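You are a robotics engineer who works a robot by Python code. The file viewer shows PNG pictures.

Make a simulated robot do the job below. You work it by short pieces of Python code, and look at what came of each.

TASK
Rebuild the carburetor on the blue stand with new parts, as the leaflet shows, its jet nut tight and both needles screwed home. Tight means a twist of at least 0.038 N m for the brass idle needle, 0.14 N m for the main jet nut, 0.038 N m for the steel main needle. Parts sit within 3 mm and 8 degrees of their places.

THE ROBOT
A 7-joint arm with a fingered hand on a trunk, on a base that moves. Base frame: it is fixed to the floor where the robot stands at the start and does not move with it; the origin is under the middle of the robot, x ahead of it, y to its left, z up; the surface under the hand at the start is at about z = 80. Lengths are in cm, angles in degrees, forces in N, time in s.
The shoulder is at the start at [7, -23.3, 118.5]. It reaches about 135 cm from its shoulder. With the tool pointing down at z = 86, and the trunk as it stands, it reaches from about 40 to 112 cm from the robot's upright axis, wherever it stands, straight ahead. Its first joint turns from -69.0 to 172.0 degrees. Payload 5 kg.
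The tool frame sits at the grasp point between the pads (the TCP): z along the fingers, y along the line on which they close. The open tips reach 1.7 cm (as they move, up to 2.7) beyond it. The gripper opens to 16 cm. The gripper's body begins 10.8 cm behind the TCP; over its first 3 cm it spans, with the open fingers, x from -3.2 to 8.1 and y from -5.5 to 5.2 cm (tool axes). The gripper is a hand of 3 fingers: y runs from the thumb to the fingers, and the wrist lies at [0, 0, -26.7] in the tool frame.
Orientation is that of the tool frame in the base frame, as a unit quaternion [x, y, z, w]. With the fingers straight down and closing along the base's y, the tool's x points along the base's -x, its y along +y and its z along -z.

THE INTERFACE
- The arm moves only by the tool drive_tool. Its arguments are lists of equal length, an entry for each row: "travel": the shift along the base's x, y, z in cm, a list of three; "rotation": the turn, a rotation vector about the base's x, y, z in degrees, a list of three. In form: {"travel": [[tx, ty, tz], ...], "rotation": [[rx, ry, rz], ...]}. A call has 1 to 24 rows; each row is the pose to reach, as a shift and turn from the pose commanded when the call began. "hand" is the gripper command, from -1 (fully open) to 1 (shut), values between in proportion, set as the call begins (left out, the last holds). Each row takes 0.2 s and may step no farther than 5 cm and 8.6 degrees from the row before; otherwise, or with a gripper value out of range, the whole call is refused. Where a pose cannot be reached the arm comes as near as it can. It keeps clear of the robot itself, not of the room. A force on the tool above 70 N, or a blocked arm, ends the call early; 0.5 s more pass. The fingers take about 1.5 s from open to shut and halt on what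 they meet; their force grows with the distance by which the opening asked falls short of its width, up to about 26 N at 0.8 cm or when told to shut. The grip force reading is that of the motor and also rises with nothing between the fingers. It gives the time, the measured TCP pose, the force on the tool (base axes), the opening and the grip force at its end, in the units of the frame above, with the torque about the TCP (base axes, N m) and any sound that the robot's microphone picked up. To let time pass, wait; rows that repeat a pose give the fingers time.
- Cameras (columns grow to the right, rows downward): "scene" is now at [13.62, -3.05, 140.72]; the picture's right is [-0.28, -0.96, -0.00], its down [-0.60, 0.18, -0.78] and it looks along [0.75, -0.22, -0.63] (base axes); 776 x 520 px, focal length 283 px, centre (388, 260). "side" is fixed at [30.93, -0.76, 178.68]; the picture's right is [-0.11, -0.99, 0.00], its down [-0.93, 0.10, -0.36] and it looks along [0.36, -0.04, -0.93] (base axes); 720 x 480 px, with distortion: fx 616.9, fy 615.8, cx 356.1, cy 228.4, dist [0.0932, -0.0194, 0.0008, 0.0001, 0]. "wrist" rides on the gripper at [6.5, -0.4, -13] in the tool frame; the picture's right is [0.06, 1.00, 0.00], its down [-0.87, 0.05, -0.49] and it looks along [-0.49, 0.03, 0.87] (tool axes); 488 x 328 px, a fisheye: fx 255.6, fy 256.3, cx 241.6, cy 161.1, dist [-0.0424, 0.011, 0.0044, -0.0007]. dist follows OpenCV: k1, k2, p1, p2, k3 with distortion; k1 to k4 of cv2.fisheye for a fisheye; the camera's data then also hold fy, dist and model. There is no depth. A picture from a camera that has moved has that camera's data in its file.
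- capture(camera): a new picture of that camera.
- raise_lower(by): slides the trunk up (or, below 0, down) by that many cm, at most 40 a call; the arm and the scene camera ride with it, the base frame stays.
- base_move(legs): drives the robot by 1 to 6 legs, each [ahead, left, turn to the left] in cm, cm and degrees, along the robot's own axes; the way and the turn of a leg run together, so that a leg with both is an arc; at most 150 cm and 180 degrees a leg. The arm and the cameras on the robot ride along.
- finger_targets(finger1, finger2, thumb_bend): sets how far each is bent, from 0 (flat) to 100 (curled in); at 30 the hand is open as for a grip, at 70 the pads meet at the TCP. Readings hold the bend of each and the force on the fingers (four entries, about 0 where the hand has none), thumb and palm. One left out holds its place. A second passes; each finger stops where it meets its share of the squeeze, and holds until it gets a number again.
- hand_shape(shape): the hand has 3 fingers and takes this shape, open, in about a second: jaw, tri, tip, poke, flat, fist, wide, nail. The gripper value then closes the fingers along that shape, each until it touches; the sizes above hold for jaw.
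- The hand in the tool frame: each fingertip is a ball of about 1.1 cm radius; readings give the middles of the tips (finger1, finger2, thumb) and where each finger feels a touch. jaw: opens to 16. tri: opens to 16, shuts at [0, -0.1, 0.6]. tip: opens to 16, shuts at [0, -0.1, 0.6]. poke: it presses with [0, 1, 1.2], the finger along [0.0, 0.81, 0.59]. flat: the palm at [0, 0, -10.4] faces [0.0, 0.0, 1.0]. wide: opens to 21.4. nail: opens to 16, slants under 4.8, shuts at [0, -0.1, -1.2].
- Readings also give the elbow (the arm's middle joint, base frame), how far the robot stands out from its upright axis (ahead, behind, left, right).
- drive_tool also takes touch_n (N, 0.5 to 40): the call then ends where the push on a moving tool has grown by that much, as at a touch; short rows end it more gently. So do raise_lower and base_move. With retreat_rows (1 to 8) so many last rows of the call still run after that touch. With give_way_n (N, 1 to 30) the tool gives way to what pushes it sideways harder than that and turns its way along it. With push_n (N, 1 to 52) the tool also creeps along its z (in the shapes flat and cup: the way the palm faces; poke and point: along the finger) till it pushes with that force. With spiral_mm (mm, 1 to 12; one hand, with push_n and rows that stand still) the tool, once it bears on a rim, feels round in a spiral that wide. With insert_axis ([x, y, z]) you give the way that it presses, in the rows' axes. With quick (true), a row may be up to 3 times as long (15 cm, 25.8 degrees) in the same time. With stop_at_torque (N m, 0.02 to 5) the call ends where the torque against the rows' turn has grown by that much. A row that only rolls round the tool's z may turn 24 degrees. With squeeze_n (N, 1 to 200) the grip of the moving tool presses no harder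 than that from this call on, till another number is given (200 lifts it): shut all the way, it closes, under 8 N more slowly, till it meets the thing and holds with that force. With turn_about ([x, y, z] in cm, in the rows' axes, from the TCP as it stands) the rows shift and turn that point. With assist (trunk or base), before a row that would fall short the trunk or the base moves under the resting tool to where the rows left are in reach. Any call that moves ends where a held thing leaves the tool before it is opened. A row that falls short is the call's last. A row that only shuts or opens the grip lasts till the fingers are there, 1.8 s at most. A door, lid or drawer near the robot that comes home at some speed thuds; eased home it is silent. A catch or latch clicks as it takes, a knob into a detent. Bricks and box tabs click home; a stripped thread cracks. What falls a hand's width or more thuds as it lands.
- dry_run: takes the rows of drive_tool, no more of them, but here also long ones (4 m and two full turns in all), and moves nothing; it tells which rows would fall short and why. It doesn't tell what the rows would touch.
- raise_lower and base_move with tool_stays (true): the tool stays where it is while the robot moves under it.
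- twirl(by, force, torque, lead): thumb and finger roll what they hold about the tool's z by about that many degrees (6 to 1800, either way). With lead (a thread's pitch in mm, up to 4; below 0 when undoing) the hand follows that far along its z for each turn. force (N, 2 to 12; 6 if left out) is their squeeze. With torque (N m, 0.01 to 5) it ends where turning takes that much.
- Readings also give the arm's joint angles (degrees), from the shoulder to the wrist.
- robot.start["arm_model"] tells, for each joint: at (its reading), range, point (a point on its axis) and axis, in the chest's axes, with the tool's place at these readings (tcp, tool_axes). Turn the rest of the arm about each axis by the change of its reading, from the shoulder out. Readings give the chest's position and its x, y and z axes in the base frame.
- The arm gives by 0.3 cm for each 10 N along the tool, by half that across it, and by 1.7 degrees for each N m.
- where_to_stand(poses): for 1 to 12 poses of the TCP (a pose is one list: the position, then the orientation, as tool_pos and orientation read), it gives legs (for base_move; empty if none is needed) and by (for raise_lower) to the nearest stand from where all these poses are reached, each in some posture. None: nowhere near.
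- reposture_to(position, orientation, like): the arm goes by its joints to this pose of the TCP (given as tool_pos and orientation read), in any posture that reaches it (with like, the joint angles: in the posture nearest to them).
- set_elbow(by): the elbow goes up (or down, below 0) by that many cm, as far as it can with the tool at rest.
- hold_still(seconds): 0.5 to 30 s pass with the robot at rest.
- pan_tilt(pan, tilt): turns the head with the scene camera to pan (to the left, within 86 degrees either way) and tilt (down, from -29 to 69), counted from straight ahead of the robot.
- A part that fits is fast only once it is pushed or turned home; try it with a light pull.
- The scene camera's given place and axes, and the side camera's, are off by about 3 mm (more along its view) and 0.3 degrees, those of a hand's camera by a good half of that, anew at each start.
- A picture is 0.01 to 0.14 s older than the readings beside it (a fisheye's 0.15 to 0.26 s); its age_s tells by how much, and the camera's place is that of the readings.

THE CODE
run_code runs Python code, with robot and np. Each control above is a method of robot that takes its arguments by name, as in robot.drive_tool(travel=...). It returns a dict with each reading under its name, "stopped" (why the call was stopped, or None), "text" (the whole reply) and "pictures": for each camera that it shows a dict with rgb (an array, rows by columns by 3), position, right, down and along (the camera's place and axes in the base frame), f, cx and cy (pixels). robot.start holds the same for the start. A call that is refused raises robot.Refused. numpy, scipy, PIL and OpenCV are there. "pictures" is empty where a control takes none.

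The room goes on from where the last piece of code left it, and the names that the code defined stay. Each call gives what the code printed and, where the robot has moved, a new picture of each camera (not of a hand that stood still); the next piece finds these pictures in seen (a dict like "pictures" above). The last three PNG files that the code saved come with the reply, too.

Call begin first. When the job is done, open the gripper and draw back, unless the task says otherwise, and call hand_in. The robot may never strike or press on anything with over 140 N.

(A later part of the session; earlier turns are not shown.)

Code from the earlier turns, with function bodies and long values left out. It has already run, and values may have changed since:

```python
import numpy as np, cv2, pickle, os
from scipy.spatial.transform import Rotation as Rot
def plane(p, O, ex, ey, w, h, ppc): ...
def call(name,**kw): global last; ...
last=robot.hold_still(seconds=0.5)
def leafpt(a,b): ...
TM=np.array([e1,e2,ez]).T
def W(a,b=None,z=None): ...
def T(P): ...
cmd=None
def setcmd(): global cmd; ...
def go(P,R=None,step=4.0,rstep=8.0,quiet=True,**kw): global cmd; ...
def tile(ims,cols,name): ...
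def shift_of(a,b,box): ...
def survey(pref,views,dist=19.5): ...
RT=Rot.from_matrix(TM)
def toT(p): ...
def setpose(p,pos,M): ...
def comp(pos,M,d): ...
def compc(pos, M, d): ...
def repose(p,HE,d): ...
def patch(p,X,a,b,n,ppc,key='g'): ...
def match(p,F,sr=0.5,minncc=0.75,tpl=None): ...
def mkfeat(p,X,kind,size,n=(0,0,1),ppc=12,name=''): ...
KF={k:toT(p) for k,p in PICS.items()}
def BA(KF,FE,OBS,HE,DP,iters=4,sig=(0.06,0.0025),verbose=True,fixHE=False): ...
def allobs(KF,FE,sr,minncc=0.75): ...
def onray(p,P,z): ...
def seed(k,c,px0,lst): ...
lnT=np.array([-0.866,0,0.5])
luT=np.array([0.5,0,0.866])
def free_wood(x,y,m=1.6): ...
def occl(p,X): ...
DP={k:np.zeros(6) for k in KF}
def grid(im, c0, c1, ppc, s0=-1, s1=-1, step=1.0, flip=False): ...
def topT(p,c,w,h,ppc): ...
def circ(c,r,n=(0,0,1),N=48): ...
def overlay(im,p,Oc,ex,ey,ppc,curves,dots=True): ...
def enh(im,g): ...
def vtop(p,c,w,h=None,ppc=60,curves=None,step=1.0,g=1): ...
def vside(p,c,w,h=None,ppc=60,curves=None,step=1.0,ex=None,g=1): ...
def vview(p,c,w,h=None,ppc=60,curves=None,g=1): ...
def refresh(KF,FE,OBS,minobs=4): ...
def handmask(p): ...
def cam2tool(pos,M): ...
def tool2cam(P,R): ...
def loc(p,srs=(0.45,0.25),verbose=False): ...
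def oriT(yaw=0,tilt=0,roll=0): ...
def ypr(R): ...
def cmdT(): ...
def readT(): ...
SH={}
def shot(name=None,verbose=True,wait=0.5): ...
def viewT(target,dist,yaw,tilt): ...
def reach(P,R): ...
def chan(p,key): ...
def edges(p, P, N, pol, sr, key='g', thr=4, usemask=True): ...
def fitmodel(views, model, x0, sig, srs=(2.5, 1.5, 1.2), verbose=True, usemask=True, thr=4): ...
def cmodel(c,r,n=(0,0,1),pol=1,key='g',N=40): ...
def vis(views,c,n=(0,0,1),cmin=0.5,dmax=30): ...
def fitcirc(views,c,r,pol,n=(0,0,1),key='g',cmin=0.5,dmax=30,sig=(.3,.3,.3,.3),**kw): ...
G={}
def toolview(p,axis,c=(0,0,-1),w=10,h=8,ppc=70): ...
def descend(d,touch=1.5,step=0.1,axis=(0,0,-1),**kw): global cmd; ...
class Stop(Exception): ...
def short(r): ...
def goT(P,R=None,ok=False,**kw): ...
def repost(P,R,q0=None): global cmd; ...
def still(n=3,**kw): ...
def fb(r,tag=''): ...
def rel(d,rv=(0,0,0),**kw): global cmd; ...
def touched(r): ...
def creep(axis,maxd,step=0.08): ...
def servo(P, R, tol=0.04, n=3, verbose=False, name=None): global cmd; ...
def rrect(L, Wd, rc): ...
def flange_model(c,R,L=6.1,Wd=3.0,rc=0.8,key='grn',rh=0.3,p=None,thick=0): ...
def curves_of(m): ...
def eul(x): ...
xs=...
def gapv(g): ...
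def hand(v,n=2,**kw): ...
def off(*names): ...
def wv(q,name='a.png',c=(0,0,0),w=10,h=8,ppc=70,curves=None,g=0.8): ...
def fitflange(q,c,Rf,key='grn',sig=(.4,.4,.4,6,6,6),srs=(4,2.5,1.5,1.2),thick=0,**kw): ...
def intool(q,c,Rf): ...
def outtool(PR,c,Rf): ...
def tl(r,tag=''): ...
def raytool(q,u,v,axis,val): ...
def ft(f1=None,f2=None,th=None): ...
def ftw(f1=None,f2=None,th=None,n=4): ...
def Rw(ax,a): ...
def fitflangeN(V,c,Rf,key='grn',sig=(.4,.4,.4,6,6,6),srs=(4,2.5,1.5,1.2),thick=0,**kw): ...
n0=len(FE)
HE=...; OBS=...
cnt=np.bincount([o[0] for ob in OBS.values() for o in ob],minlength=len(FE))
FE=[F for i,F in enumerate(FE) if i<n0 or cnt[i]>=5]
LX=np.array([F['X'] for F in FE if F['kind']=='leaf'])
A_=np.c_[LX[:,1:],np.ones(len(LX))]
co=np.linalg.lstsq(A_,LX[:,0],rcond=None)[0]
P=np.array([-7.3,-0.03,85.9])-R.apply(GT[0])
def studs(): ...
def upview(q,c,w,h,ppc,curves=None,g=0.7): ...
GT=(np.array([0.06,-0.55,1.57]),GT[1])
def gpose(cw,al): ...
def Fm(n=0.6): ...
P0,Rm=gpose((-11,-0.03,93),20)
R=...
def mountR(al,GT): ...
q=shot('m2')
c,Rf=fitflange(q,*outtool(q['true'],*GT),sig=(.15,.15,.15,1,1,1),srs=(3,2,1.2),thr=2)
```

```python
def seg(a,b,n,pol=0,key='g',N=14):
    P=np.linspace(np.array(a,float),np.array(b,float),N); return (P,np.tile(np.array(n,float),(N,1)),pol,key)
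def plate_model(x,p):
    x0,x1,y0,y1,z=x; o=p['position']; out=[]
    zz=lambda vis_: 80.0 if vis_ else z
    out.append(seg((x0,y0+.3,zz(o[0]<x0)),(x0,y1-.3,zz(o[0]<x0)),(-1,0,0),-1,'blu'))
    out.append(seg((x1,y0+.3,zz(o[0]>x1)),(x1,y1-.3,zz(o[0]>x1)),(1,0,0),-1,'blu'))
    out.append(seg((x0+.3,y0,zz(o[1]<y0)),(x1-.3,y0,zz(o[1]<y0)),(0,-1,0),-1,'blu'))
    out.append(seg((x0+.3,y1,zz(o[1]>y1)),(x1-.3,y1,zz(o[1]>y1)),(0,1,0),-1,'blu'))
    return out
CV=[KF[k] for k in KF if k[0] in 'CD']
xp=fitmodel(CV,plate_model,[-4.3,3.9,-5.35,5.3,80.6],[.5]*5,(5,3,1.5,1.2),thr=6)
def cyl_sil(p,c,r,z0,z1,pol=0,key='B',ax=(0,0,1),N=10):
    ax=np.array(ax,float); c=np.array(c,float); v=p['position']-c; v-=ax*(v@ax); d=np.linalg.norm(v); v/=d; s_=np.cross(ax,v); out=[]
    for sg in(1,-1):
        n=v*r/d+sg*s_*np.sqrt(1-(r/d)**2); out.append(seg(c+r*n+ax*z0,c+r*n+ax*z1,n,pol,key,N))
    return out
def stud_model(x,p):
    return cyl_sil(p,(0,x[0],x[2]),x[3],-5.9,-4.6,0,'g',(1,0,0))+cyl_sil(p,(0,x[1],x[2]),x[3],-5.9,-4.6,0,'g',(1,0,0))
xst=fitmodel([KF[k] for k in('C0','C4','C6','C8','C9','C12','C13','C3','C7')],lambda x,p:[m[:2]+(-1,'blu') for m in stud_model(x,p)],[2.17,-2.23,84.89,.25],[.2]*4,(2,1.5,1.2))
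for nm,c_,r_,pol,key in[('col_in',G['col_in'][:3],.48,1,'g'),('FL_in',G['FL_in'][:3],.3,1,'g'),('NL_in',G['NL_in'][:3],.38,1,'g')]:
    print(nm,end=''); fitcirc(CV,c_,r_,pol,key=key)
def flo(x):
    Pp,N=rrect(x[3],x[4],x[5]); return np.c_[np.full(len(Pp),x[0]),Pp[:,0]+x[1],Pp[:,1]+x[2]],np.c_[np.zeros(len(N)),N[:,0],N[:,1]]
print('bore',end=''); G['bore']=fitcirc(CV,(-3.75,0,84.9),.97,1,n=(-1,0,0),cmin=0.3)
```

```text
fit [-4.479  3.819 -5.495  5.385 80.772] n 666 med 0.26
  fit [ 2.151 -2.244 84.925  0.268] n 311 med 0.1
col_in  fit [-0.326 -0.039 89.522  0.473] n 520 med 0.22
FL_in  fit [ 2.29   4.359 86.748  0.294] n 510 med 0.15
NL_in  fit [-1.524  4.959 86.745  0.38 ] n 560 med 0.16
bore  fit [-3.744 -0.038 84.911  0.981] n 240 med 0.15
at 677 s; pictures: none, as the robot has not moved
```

```python
def refine(q,models,sig=0.08,srs=(2.5,1.5),thr=4,verbose=True):
    p0=q['position'].copy()
    x=fitmodel([q],lambda x,p:[(P-x,N,pol,key) for P,N,pol,key in models],np.zeros(3),[sig]*3,srs,verbose=False,thr=thr)
    q['position']=p0+x; q['true']=(q['true'][0]+x,q['true'][1])
    if verbose: print('  refine',x)
    return q
def front_models(q):
    o=q['position']; s_=np.sign(o[1]); yb=5.385 if s_>0 else -5.495
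    m=[seg((-4.479,s_*0.5,80),(-4.479,s_*5,80),(-1,0,0),-1,'blu'), seg((3.819,s_*3.5,80.78),(3.819,s_*5,80.78),(1,0,0),-1,'blu',6), seg((-4,yb,80.78 if abs(o[1])<5.4 else 80),(3.5,yb,80.78 if abs(o[1])<5.4 else 80),(0,s_,0),-1,'blu')]
    b,r_=(G['NL_out'],0.775) if s_>0 else (G['NR_out'],0.775)
    m+=[a[:2]+(1,'yel') for a in cyl_sil(q,(b[0],b[1],0),r_,84.4,85.3,N=6)]+[a[:2]+(1,'g') for a in cyl_sil(q,(b[0],b[1],0),r_,85.6,86.5,N=6)[:0]]
    return m
SC=np.array([0,-0.046,84.92])
def gstate(name=None,key='grn',thick=0,show=False):
    q=shot(name,verbose=False); m=front_models(q); refine(q,m)
    c,Rf=outtool(q['true'],*GT)
    print('  part centre',c,'ends z',(c+Rf.apply([2.2,0,0])).round(2),(c-Rf.apply([2.2,0,0])).round(2),'sd',q['sd'])
    if show:
        cur=studs2()+curves_of(flange_model(c,Rf,6.2,3,.87))+[a[0] for a in m]
        tile([upview(q,(-6,1.5,84),11,10,65,cur),upview(q,c+[0,2.2,0],3,2.75,236,g=0.5)],2,'a.png')
    return q,c
def studs2():
    out=[]
    for y in(2.151,-2.244): out.append(circ((-6.15,y,84.92),0.25,(1,0,0),24))
    Pp,N=rrect(6.2,3,.87); out.append(np.c_[np.full(len(Pp),-3.745),Pp[:,0]-0.04,Pp[:,1]+84.915]); return out
goT(*gpose((-7.0,-0.03,84.95),12.5)); goT(*gpose((-6.6,0.03,84.92),12.5)); tl(last)
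q,c=gstate('m3',show=True)
```

```text
t 678.7 z 85.77 gap 0.18 gf 4.4 ff [2.6, 2.4, 5.3] touch [[1.53, 0.85, 1.71], [-1.46, 0.87, 1.66], [-0.05, -1.69, 1.61]] 
  refine [-0.002 -0.008 -0.007]
  part centre [-6.624 -0.076 84.944] ends z [-6.62  2.12 84.95] [-6.63 -2.28 84.94] sd [0.04  0.043 0.051]
at 679 s; pictures: scene, wrist, side, a.png
```

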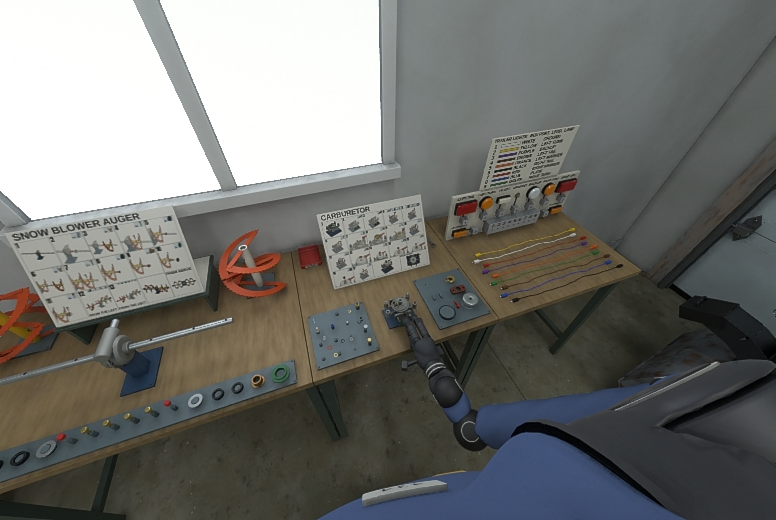

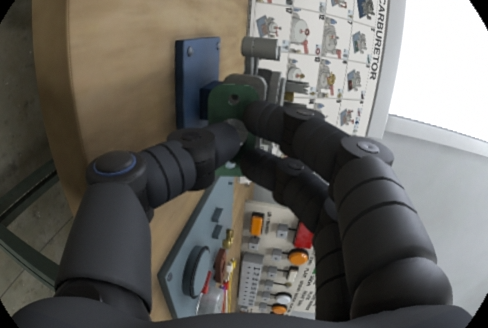

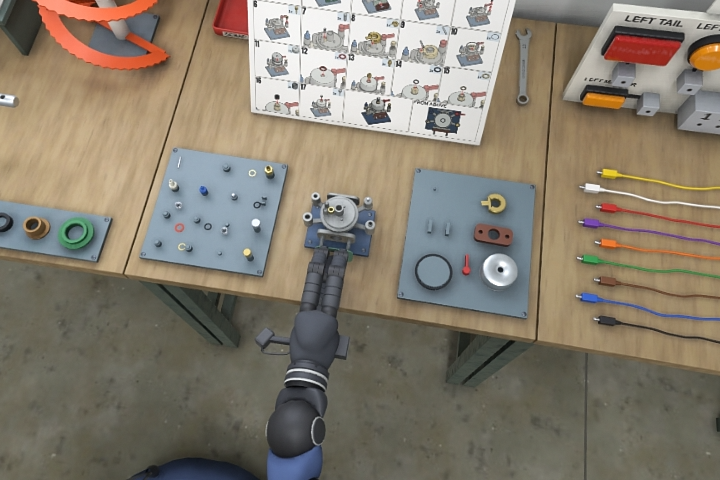

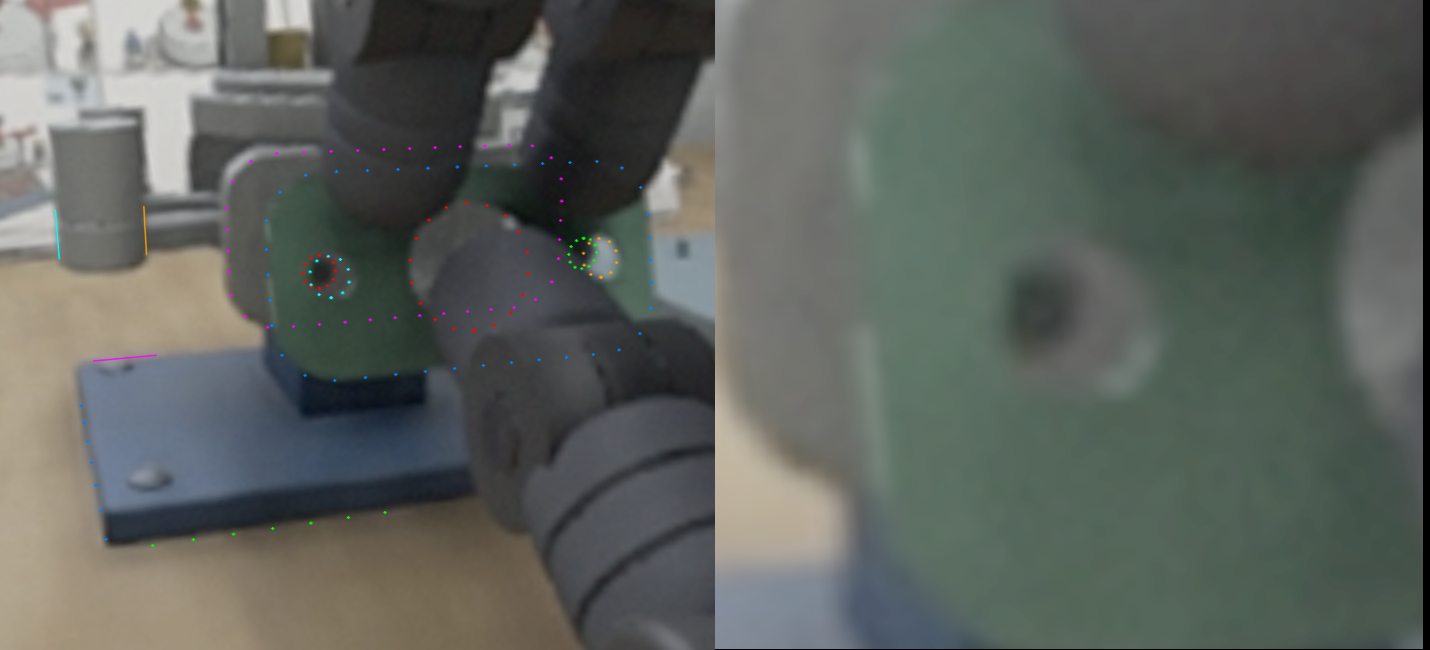

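```python
def ffv(r): return np.array([r['finger forces'][i] for i in(0,1,4)])
def push_steps(d,n,lim=1.5,flim=0.8,show=True):
    F0=Fm(1.0); f0=ffv(last)
    for i in range(n):
        rel(d); F=Fm(0.6)-F0; df=ffv(last)-f0
        if show: print(i,T(last['tool_pos']).round(2),'dF',F.round(1),'dff',df.round(1))
        if np.linalg.norm(F)>lim or np.abs(df).max()>flim: return False
    return True
ok=push_steps((0.12,0.003,0),8); q,c=gstate('m4',show=True); tl(last)
```

```text
0 [-7.91 -0.04 85.81] dF [ 0.5 -0.3  0.2] dff [ 0.   0.  -0.1]
1 [-7.71 -0.16 85.74] dF [-0.1 -0.1  0.1] dff [0.2 0.  0.2]
2 [-7.69 -0.16 85.74] dF [-2.4 -0.3  1.3] dff [0.4 0.5 0.8]
  refine [-0.004  0.013 -0.013]
  part centre [-6.359 -0.073 84.849] ends z [-6.35  2.13 84.85] [-6.37 -2.27 84.85] sd [0.039 0.042 0.05 ]
 t 683.8 z 85.74 gap 0.21 gf 3.6 ff [3.0, 2.8, 6.0] touch [[1.49, 1.08, 1.72], [-1.48, 1.02, 1.73], [0.04, -1.51, 1.64]]
at 684 s; pictures: scene, wrist, side, a.png
```

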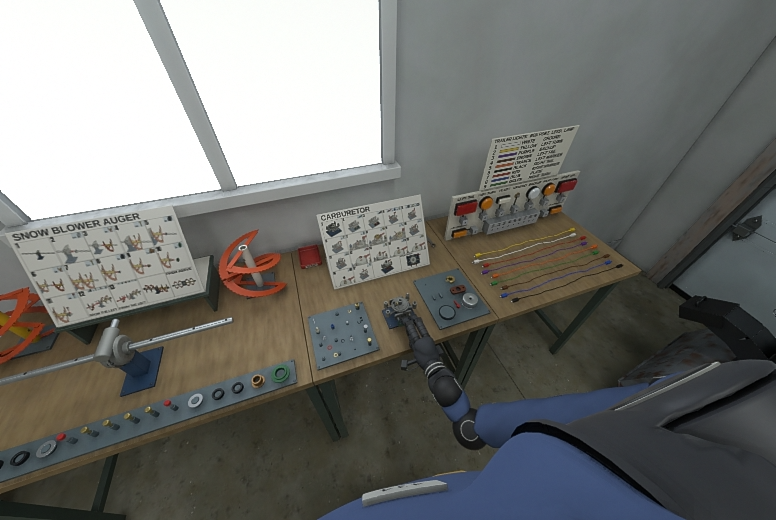

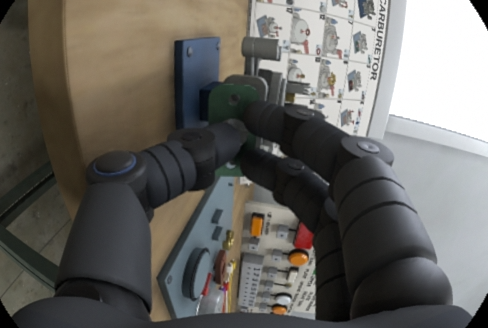

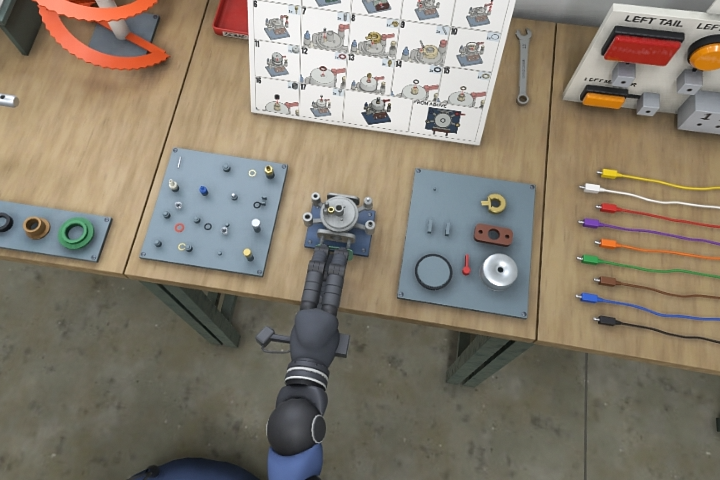

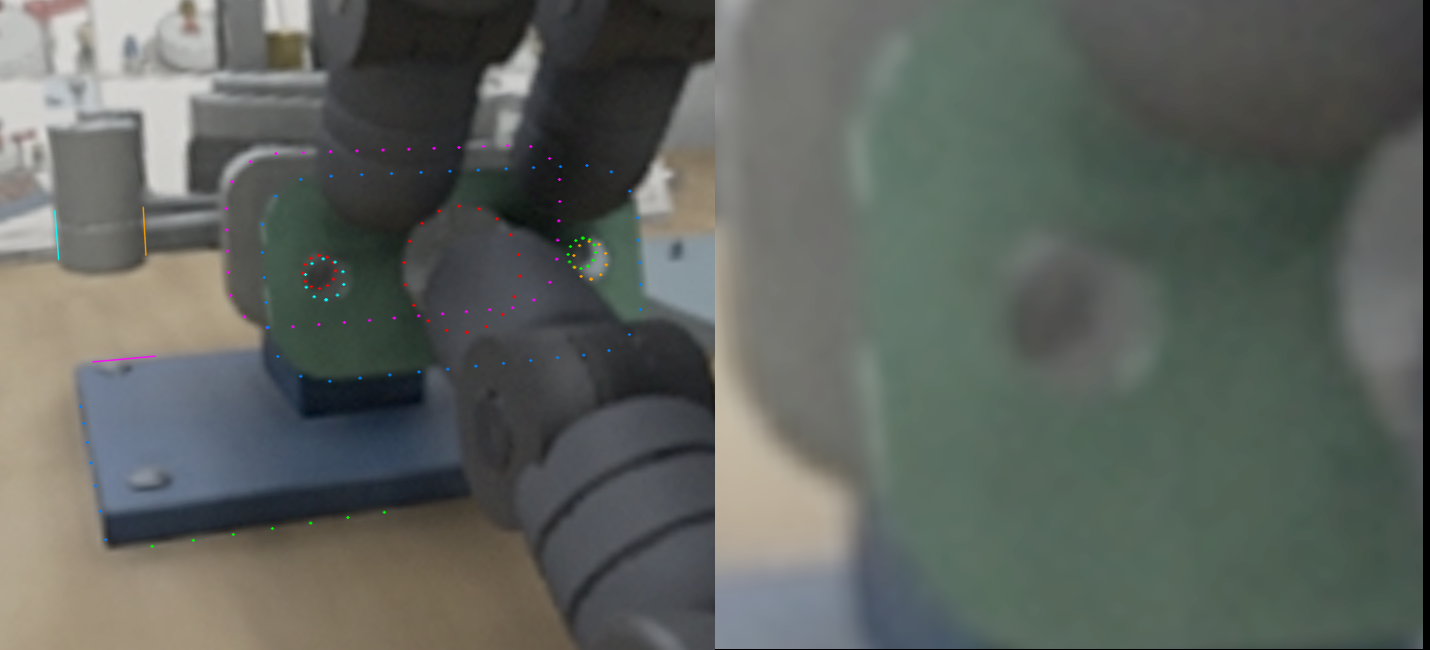

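```python
for d in[(0,0.03,0.06),(0,0.0,0.05),(0.08,0,0),(0.1,0,0)]:
    rel(d); F=Fm(0.8); print(d,T(last['tool_pos']).round(2),'F',F.round(1),ffv(last))
    if np.linalg.norm(F)>3.5: break
q,c=gstate('m5',show=True); tl(last)
```

```text
(0, 0.03, 0.06) [-7.67 -0.28 85.81] F [-0.2  0.2  0.2] [2.9 2.7 5.9]
(0, 0.0, 0.05) [-7.6   0.03 85.78] F [-0.1  0.  -0.3] [2.8 2.7 6. ]
(0.08, 0, 0) [-7.6   0.03 85.78] F [-0.1 -0.1 -0. ] [3.  2.7 6.1]
(0.1, 0, 0) [-7.57 -0.16 85.67] F [ 0.1 -0.3 -0. ] [2.9 2.7 6.1]
  refine [0.013 0.018 0.051]
  part centre [-6.132 -0.038 84.959] ends z [-6.13  2.16 84.96] [-6.14 -2.24 84.96] sd [0.039 0.042 0.049]
 t 689.3 z 85.67 gap 0.21 gf 3.5 ff [2.9, 2.8, 6.0] touch [[1.56, 0.97, 1.77], [-1.65, 0.93, 1.73], [-0.02, -1.53, 1.58]]
at 689 s; pictures: scene, wrist, side, a.png
```

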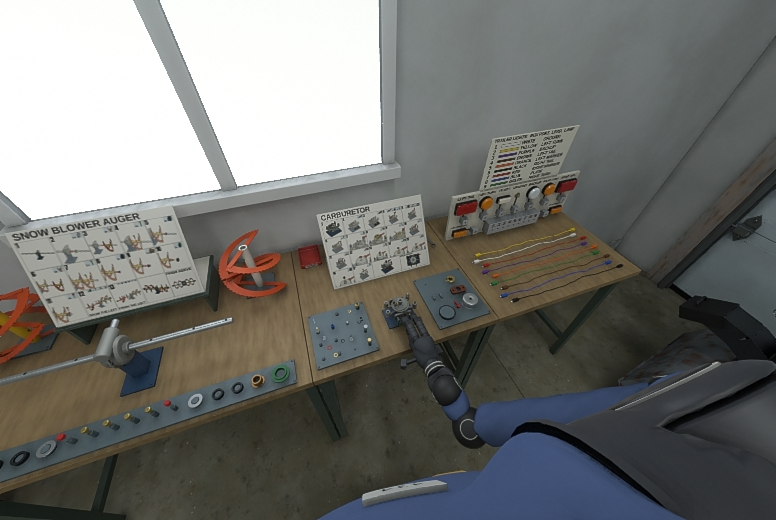

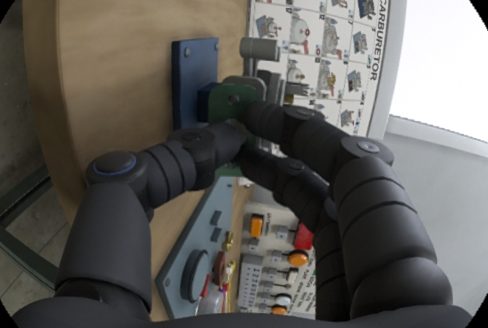

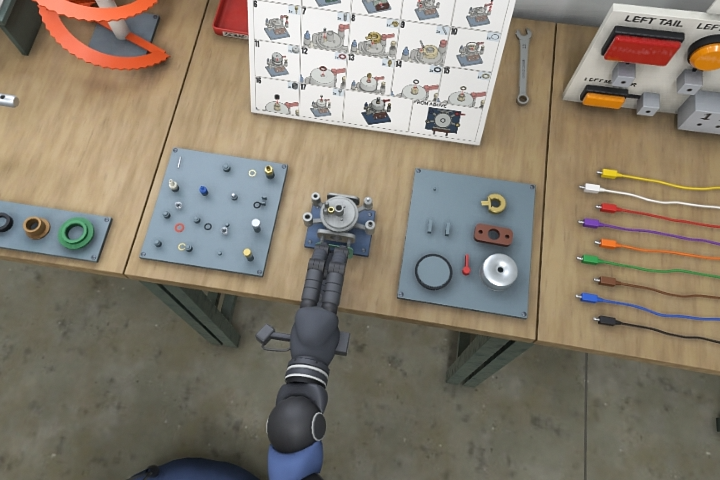

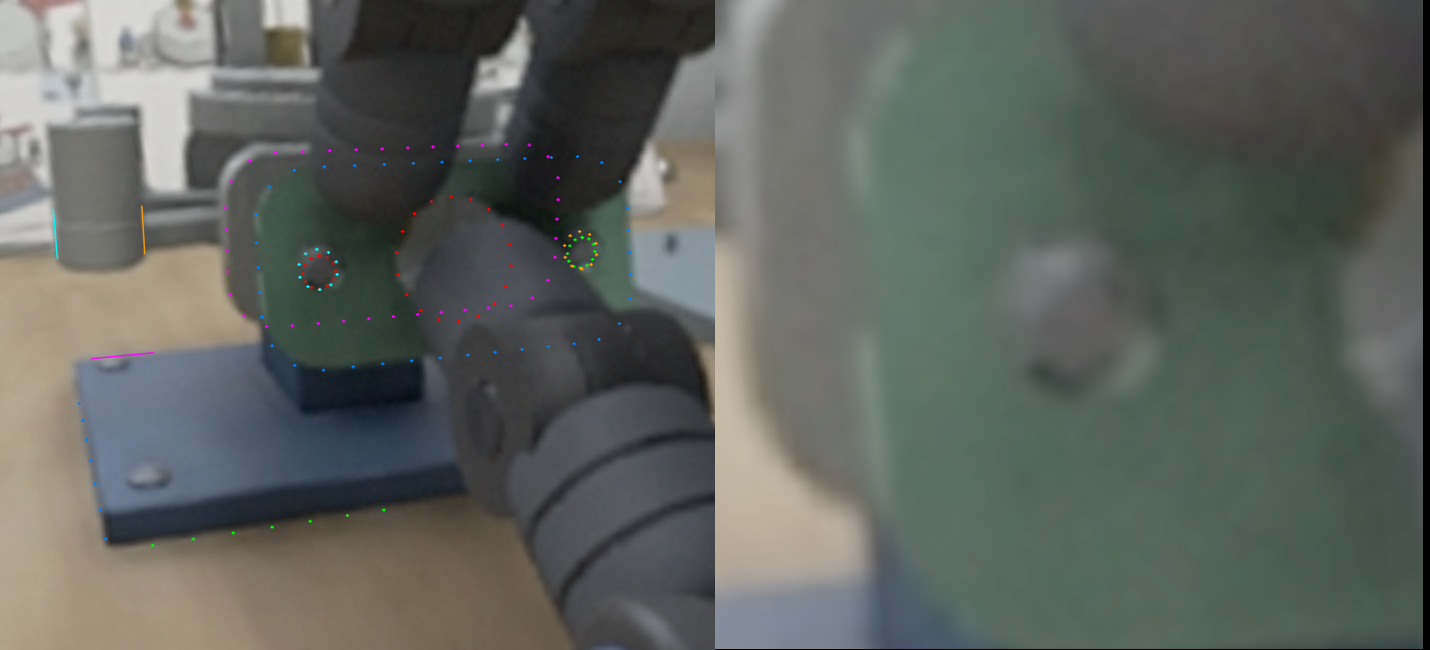

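```python
def slide(d,n,lim=3.0,k=0.025,show=True):
    d=np.array(d,float); u=d/np.linalg.norm(d); corr=np.zeros(3)
    for i in range(n):
        rel(d+corr); F=Fm(0.6); Fl=F-u*(F@u); corr=np.where(np.abs(Fl)>0.6,Fl*k,0)
        if show: print(i,T(last['tool_pos']).round(2),'F',F.round(1),ffv(last))
        if -F@u>lim or np.linalg.norm(Fl)>2.5*lim: return False
    return True
slide((0.2,0,0),11,2.5); q,c=gstate('m6',show=True); tl(last)
```

```text
0 [-7.27 -0.07 85.84] F [-0.  -0.2  0.1] [3.1 2.7 5.3]
1 [-7.11 -0.1  85.83] F [ 0.1 -0.1 -0.5] [2.9 2.7 5.5]
2 [-6.81 -0.14 85.86] F [-0.4  0.2 -1.6] [2.8 2.7 5.6]
3 [-6.68 -0.18 85.83] F [ 0.3 -0.1  0.1] [3.1 2.9 5.4]
4 [-6.48 -0.22 85.78] F [ 0.2  0.1 -0.3] [3.2 2.9 5.3]
5 [-6.27 -0.14 85.76] F [0.3 0.6 0.1] [3.2 2.9 5.4]
6 [-6.17  0.06 85.67] F [-0.3 -0.2  0.1] [3.2 3.  5.4]
7 [-5.86 -0.1  85.82] F [ 0.  -0.1  0.3] [3.1 2.9 5.4]
8 [-5.68 -0.18 85.9 ] F [-1.   0.6 -1.2] [3.2 3.3 5.8]
9 [-5.67 -0.07 85.94] F [-5.6 -0.9  2.1] [7.1 6.4 6.1]
  refine [-0.009  0.035 -0.01 ]
  part centre [-4.262 -0.038 85.055] ends z [-4.26  2.16 85.06] [-4.27 -2.24 85.05] sd [0.037 0.04  0.046]
 t 701.3 z 85.94 gap 0.27 gf 4.2 ff [7.3, 6.4, 5.9] touch [[1.57, 0.81, 1.66], [-1.56, 0.78, 1.74], [0.0, -1.59, 1.61]]
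at 701 s; pictures: scene, wrist, side, a.png
```

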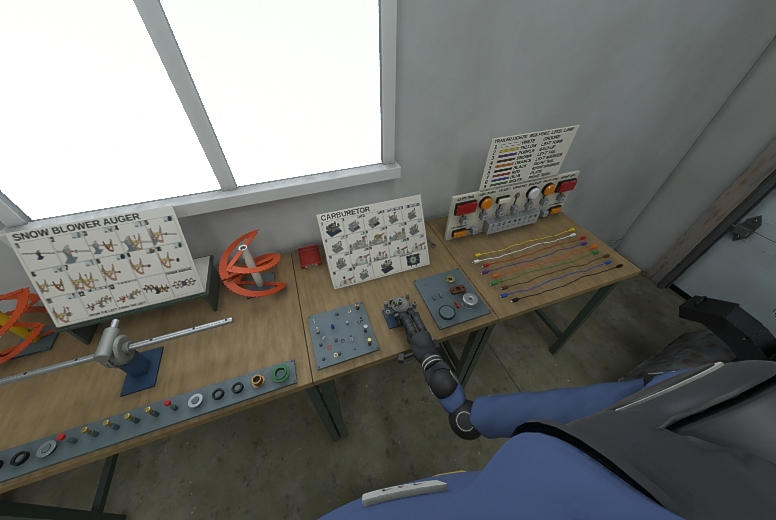

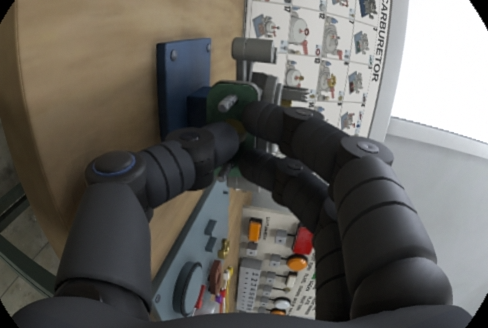

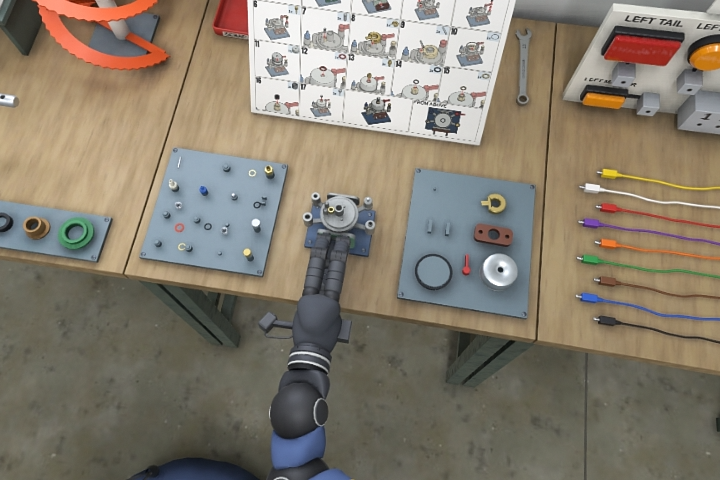

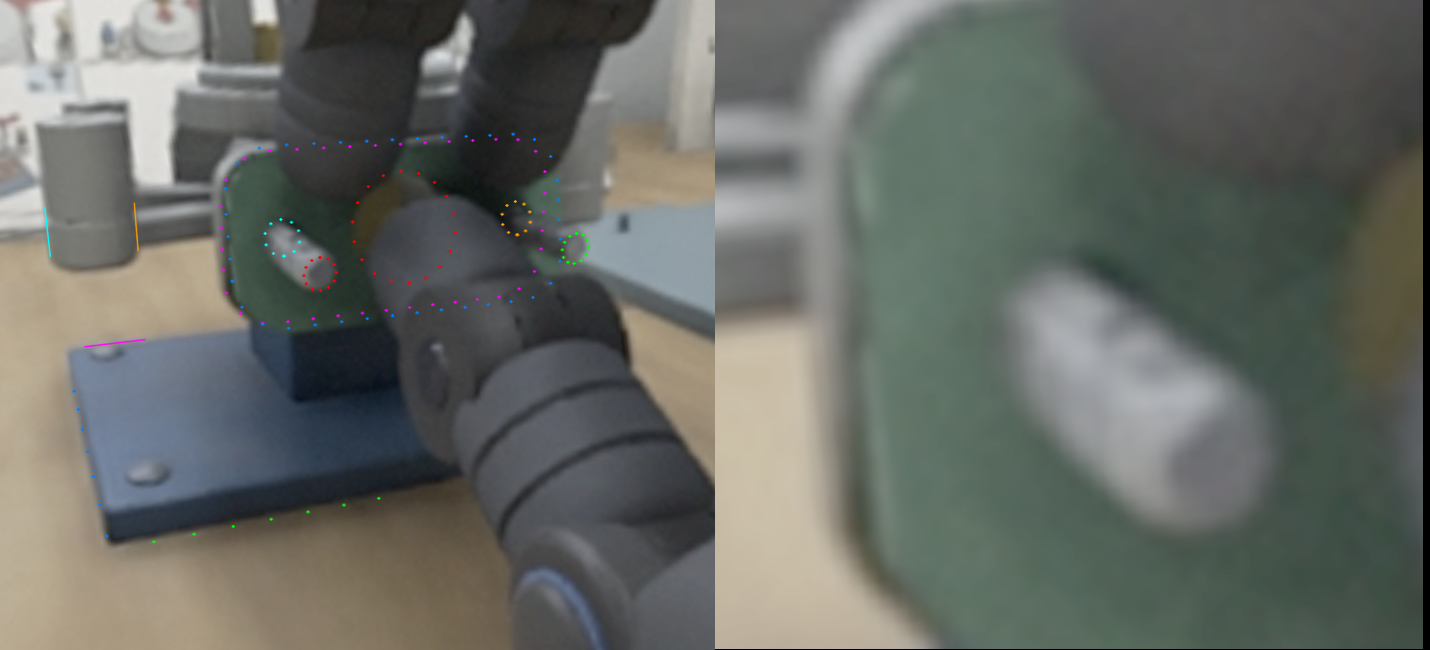

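```python
rel((-0.1,0,-0.05)); r=ft(63.5,63.5,None); r=call('hold_still',seconds=0.5); tl(r); print(r['fingertips'])
slide((0.15,0,0),6,2.0); tl(last); q=shot('m7',verbose=False); i0=upview(q,(-4.5,1,84.5),10,8,70,studs2())
# pitch about the thumb tip, dip and leave
P,R=cmdT(); tip=P+R.apply([0,-1.6,1.7])
R2=Rw('y',9)*R
goT(tip+[-0.08,0,-0.2]-(Rw('y',5)*R).apply([0,-1.6,1.7]),Rw('y',5)*R); tl(last)
goT(tip+[-0.15,0,-0.5]-R2.apply([0,-1.6,1.7]),R2); tl(last)
rel((-0.7,0,0)); tl(last); goT(cmdT()[0]+[-3,0,0.8],step=1); q=shot('m8',verbose=False)
tile([i0,upview(q,(-4.5,1,84.5),10,8,70,studs2())],2,'a.png')
```

```text
t 703.2 z 85.87 gap 1.55 gf 0.3 ff [0.1, 0.0, 0.2] touch None 
[[1.49, 1.24, 0.48], [-1.5, 1.22, 0.49], [0.1, -1.22, 0.53]]
0 [-5.52 -0.   85.75] F [-0.5  0.3 -0.1] [0. 0. 0.]
1 [-5.22 -0.11 85.87] F [ 0.1 -0.2 -0.1] [0.  0.  0.2]
2 [-5.18 -0.08 85.78] F [-1.  -0.4 -0.1] [0.  0.  1.7]
3 [-5.12 -0.2  85.67] F [-2.9 -0.1  0.2] [0.  0.  5.3]
 t 708.0 z 85.67 gap 2.54 gf 2.7 ff [0.0, 0.0, 5.3] touch [None, None, [0.2, -1.48, 1.84]] 
 t 709.1 z 85.61 gap 2.49 gf 3.5 ff [2.5, 2.6, 1.6] touch [[0.94, 2.23, 1.79], [-0.92, 2.1, 1.77], [-0.59, -1.5, 1.66]] 
 t 709.8 pos [-5.33 -0.02 85.77] F [-12.8  -1.3   8.6] T [-0.01 -0.47 -0.08] gap 2.48 gf 8.4 ff [5.2, 12.5, 0.1, 0.0, 0.0, 0.1] stop None {'touch': [[0.94, 2.3, 1.75], [-1.0, 2.34, 1.7], None]}
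   err [-0.529 -0.047  0.302] 0.44
 t 709.8 z 85.77 gap 2.48 gf 8.4 ff [5.2, 12.5, 0.0] touch [[0.94, 2.3, 1.75], [-1.0, 2.34, 1.7], None] 
 t 710.5 z 85.61 gap 2.67 gf 1.7 ff [0.8, 2.9, 0.0] touch [[1.11, 2.43, 1.75], [-1.04, 2.42, 1.72], None] 
 t 711.6 pos [-6.61 -0.12 85.65] F [-1.5 -0.5  0.1] T [-0.01  0.02 -0.01] gap 2.61 gf 0.1 ff [0.0, 0.0, 0.0, 0.1, 0.0, 0.0] stop stopped in row 3: the held thing left the tool; the commanded pose is now the measured one {'stopped in row 3': 'the held thing left the tool; the commanded pose is now the measured one'}
   err [ 1.893 -0.149 -0.618] 0.28
Traceback (most recent call last):
  File "code62", line 9, in <module>
    rel((-0.7,0,0)); tl(last); goT(cmdT()[0]+[-3,0,0.8],step=1); q=shot('m8',verbose=False)
                               ~~~^^^^^^^^^^^^^^^^^^^^^^^^^^^^^
  File "code29", line 7, in goT
    if r['stopped'] and not ok: raise Stop(r['stopped'])
                                ^^^^^^^^^^^^^^^^^^^^^^^^
Stop: stopped in row 3: the held thing left the tool; the commanded pose is now the measured one
at 712 s; pictures: scene, wrist, side
```

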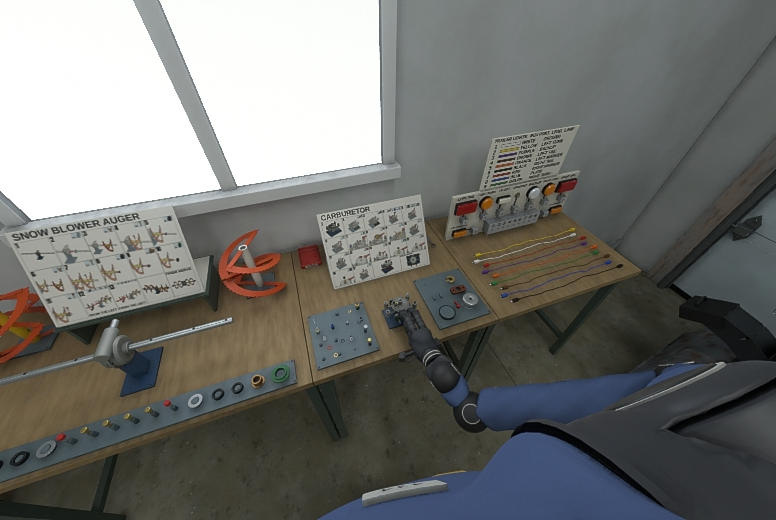

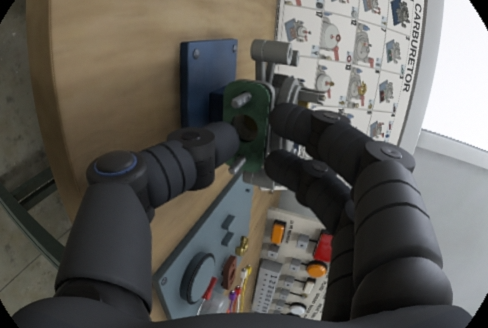

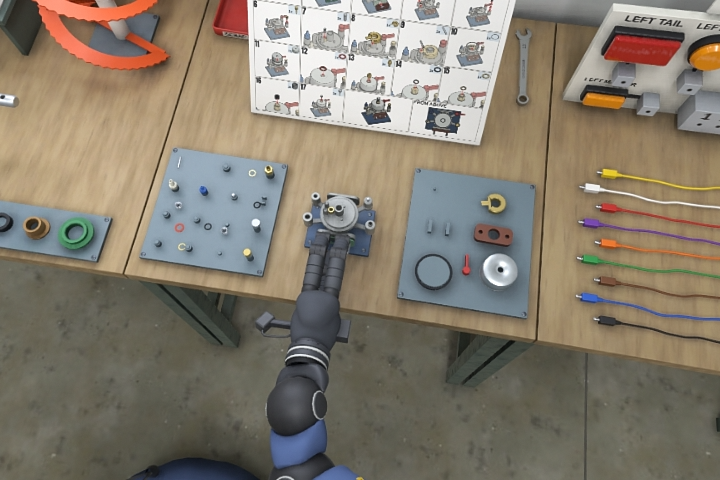

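```python
def goT(P,R=None,ok=False,lost_ok=False,**kw):
    for it in range(3):
        r=go(W(np.array(P,float)),cmd[1] if R is None else RT*R,**kw)
        if short(r): setcmd(); raise Stop('out of reach')
        if r['stopped'] and 'left the tool' in r['stopped'] and lost_ok: continue
        if r['stopped'] and not ok: raise Stop(r['stopped'])
        return r
goT(cmdT()[0]+[-3,0,0.6],step=1,lost_ok=True); goT((-12,0,93),Rw('y',-50)*oriT(-90,0),step=3); print(last['joint angles'])
goT((-8,0,97),oriT(-30,0),step=3); print(last['joint angles'])
hand(-1,3,squeeze_n=20)
P,R=viewT((-4,0,86),19.5,0,-25); goT(P,R); q=shot('i0'); print(last['joint angles'])
P,R=viewT((-4,0,85),19.5,70,20); goT(P+[0,0,3],R);goT(P,R); q2=shot('i1')
tile([vtop(q,(-4,0,86.4),9,6,80,step=.5),vview(q2,(-4,0,85),9,6,80)],2,'a.png')
```

```text
[10.2, 61.7, -68.1, 137.2, 47.1, -61.9, 35.7]
[76.1, 53.1, -90.8, 121.2, -84.0, -13.5, 97.6]
loc [-5.234 -0.265 90.892] ypr [  0.12 -25.29   0.26] n 41 sd [0.007 0.008 0.01 ] d [-0.028 -0.077 -0.05 ]
[88.0, 39.3, -115.7, 96.4, -77.4, 16.3, 55.0]
loc [-5.157 -4.084 87.725] ypr [69.85 20.07 -0.02] n 29 sd [0.012 0.009 0.02 ] d [ 0.019  0.006 -0.052]
at 724 s; pictures: scene, wrist, side, a.png
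```

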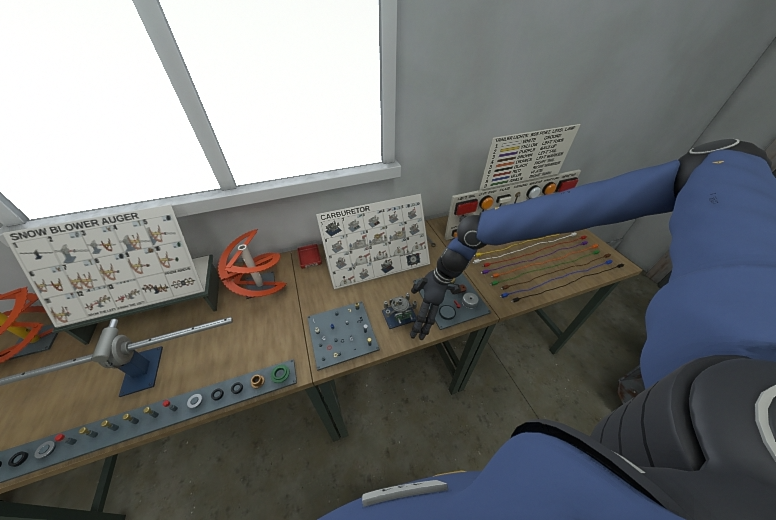

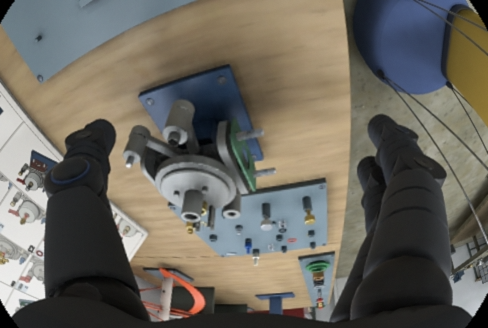

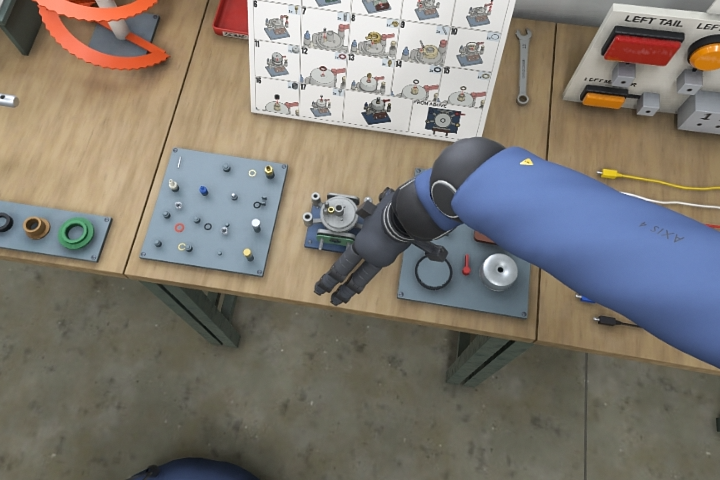

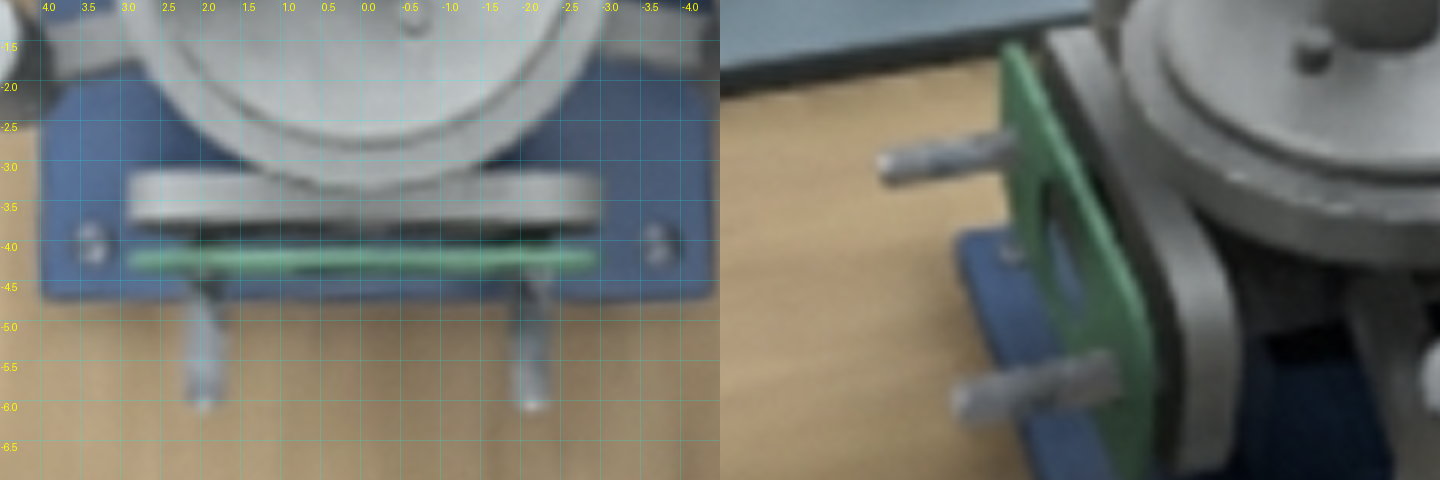

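```python
goT(cmdT()[0]+[0,0,8]); goT((-4,0,100),oriT(-20,0))
R=Rw('y',-45)*oriT(-90,0); th=np.array(last['fingertips'][2]); print(th)
P=np.array([-7.2,-0.04,84.95])-R.apply(th); print(P,reach(P,R))
goT(P+[-1,0,5],R); goT(P,R,step=1.5,touch_n=3); q=servo(P+[1.2,0,0],R,n=1); print(last['joint angles'])
slide((0.15,0,0),14,1.8); tl(last); q=shot(); print('thumb at',q['true'][0]+q['true'][1].apply(last['fingertips'][2]))
rel((-1,0,0)); goT(cmdT()[0]+[-1.5,0,0.5],lost_ok=True); goT(cmdT()[0]+[-1,0,7]); goT((-6,0,99),oriT(-20,0))
P,R=viewT((-4,0,86),19.5,0,-25); goT(P,R); q=shot('i0'); print(last['joint angles'])
tile([vtop(q,(-4,0,86.4),9,6,80,step=.5)],1,'a.png')
```

```text
[ 0.1  -9.23  0.51]
[-1.034 -0.14  91.837] (array([ 43.,  64., -82., 127., -11., -63.,  97.]), np.True_, np.float64(16.9))
[72.3, 60.4, -114.5, 126.4, -12.8, -62.2, 112.9]
0 [ 0.19 -0.03 91.85] F [0.1 0.  0.3] [0. 0. 0.]
1 [ 0.37 -0.09 91.79] F [-0.2  0.1 -0.3] [0.  0.  0.1]
2 [ 0.59  0.05 91.72] F [-0.2  0.5 -0.2] [0.1 0.  0. ]
3 [ 0.66 -0.08 91.84] F [ 0.3 -0.2  0.2] [0.1 0.  0. ]
4 [ 0.82 -0.21 91.72] F [ 0.1 -0.1  0. ] [0.1 0.  0. ]
5 [ 0.91 -0.12 91.83] F [ 0.3 -0.1  0.1] [0.  0.  0.1]
6 [ 0.99 -0.18 91.8 ] F [0.2 0.  0.2] [0.  0.1 0.1]
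7 [ 1.28 -0.21 91.83] F [-0.   0.2 -0.2] [0.  0.1 0.1]
8 [ 1.41 -0.13 91.78] F [-0.5 -0.2  0.2] [0.1 0.  0.1]
9 [ 1.45 -0.21 91.7 ] F [ 0.  -0.1 -0.3] [0.  0.  0.2]
10 [ 1.64 -0.22 91.76] F [-0.6 -0.1  0. ] [0.1 0.1 0.9]
11 [ 1.78 -0.11 91.72] F [-1.9 -0.1 -1.1] [0.  0.1 2.6]
 t 749.3 z 91.72 gap 15.95 gf 0.0 ff [0.0, 0.1, 2.6] touch [None, None, [0.01, -8.34, 0.32]] 
loc [ 1.798 -0.073 91.797] ypr [-89.89   0.2   44.5 ] n 59 sd [0.01  0.009 0.013] d [ 0.032  0.003 -0.025]
thumb at [-4.491 -0.099 84.943]
loc [-5.117 -0.211 90.762] ypr [  0.09 -25.15  -0.23] n 42 sd [0.007 0.008 0.01 ] d [ 0.045  0.042 -0.019]
[89.8, 37.9, -120.2, 96.2, -74.0, 17.3, 55.8]
at 757 s; pictures: scene, wrist, side, a.png
```

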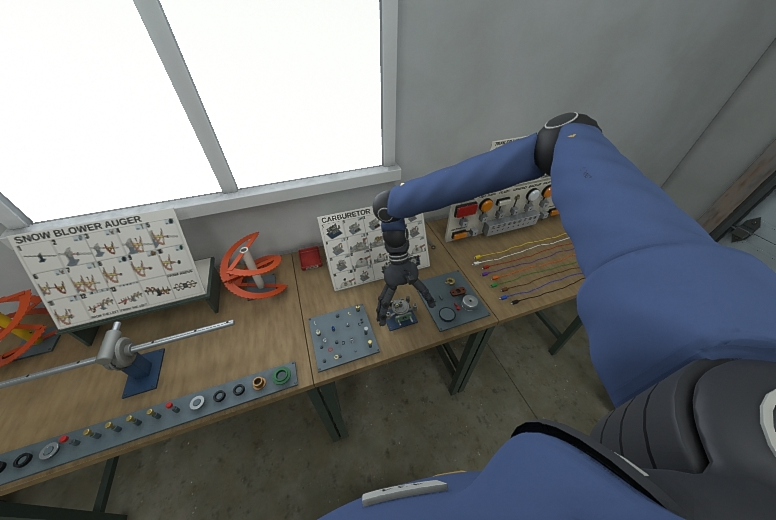

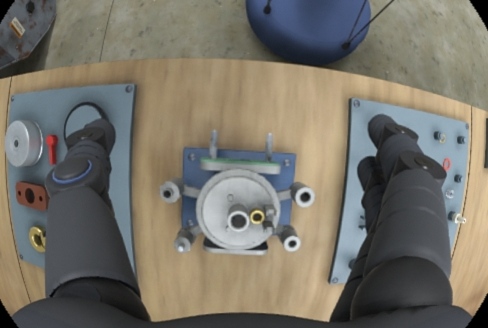

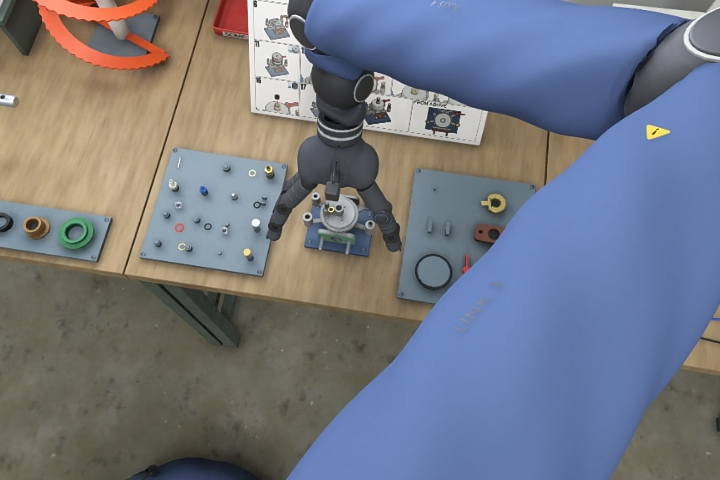

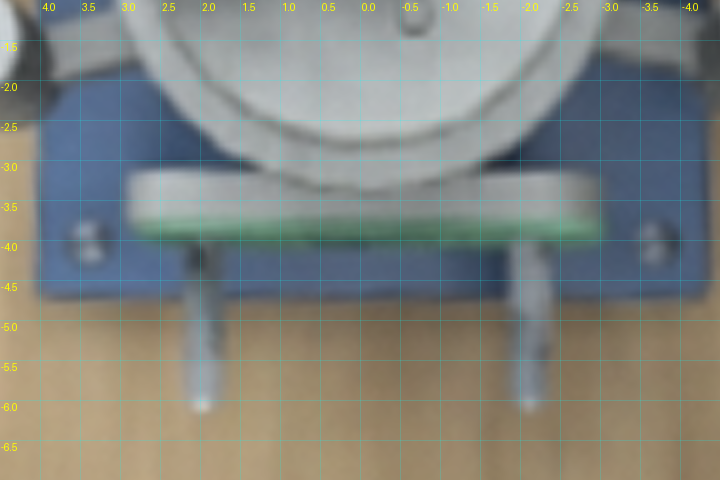

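```python
goT((-4,0,100),oriT(0,0)); goT((2,-25,96),oriT(0,0)); hand(gapv(7),3,squeeze_n=10)
r=ftw(61.5,61.5,45.5); print(r['fingertips'],r['bend'])
tp=np.array(r['fingertips']); mid=(tp[:2].mean(0)+tp[2])/2; mid[0]=0; print(mid)
R=oriT(-1.87,0); P=np.array([2.104,-25.622,81.95])-R.apply(mid)
goT(P+[0,0,4],R); q=servo(P+[0,0,1.2],R,tol=0.03,n=4,verbose=True,name='s0')
c,Rf=fitflange(q,xs[:3],eul(xs[3:6]),key='red',thick=0.85,sig=(.3,.3,.01,.5,.5,3)); print(c,Rf.as_euler('ZYX',degrees=True))
t=creep((0,0,-1),1.5,0.1); tl(last); rel((0,0,0.08)); q=shot(); tl(last); print('tips',q['true'][0]+q['true'][1].apply(last['fingertips']), 'spacer in tool',intool(q,c,Rf)[0])
wv(q,c=(0,-1.7,0.5),w=16,h=8,ppc=55);
```

```text
[[1.51, 2.91, 0.77], [-1.51, 3.02, 0.67], [-0.1, -6.2, 0.47]] [61.0, 61.0, 46.0]
[ 0.    -1.618  0.595]
 t 767.9 pos [  1.93 -24.32  86.4 ] F [-0.1 -0.8 -0.3] T [-0.03  0.01  0.  ] gap 7.71 gf 0.3 ff [0.1, 0.0, 0.0, 0.1, 0.1, 0.0] stop None 
   err [-0.231 -0.312 -0.145] 0.37
  servo [0.136 0.062 0.098] [ 0.36  0.03 -0.21] 24
  servo [0.013 0.031 0.063] [-0.17  0.15  0.27] 26
  servo [-0.065 -0.027 -0.031] [-0.16  0.18  0.27] 24
  servo [0.036 0.003 0.053] [-0.18  0.15  0.28] 28
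  servo [-0.012  0.039 -0.116] [-0.14  0.18  0.29] 24
  fit [-0.014  0.015  0.002  1.725 -1.663  0.809] n 143 med 0.19
[  2.09  -25.608  82.306] [88.966 -1.814 -1.563]
 t 778.8 z 82.71 gap 7.71 gf 0.3 ff [0.8, 0.0, 0.0] touch [[1.73, 2.75, 1.95], None, None] 
loc [  2.141 -24.019  82.775] ypr [-2.15  0.14  0.17] n 25 sd [0.007 0.008 0.013] d [0.018 0.03  0.036]
 t 780.0 z 82.78 gap 7.72 gf 0.0 ff [0.2, 0.0, 0.0] touch None 
tips [[  0.744 -21.022  82.1  ]
 [  3.765 -21.056  82.117]
 [  2.01  -30.217  82.287]] spacer in tool [-0.007 -1.591  0.465]
at 780 s; pictures: scene, wrist, side, a.png
```

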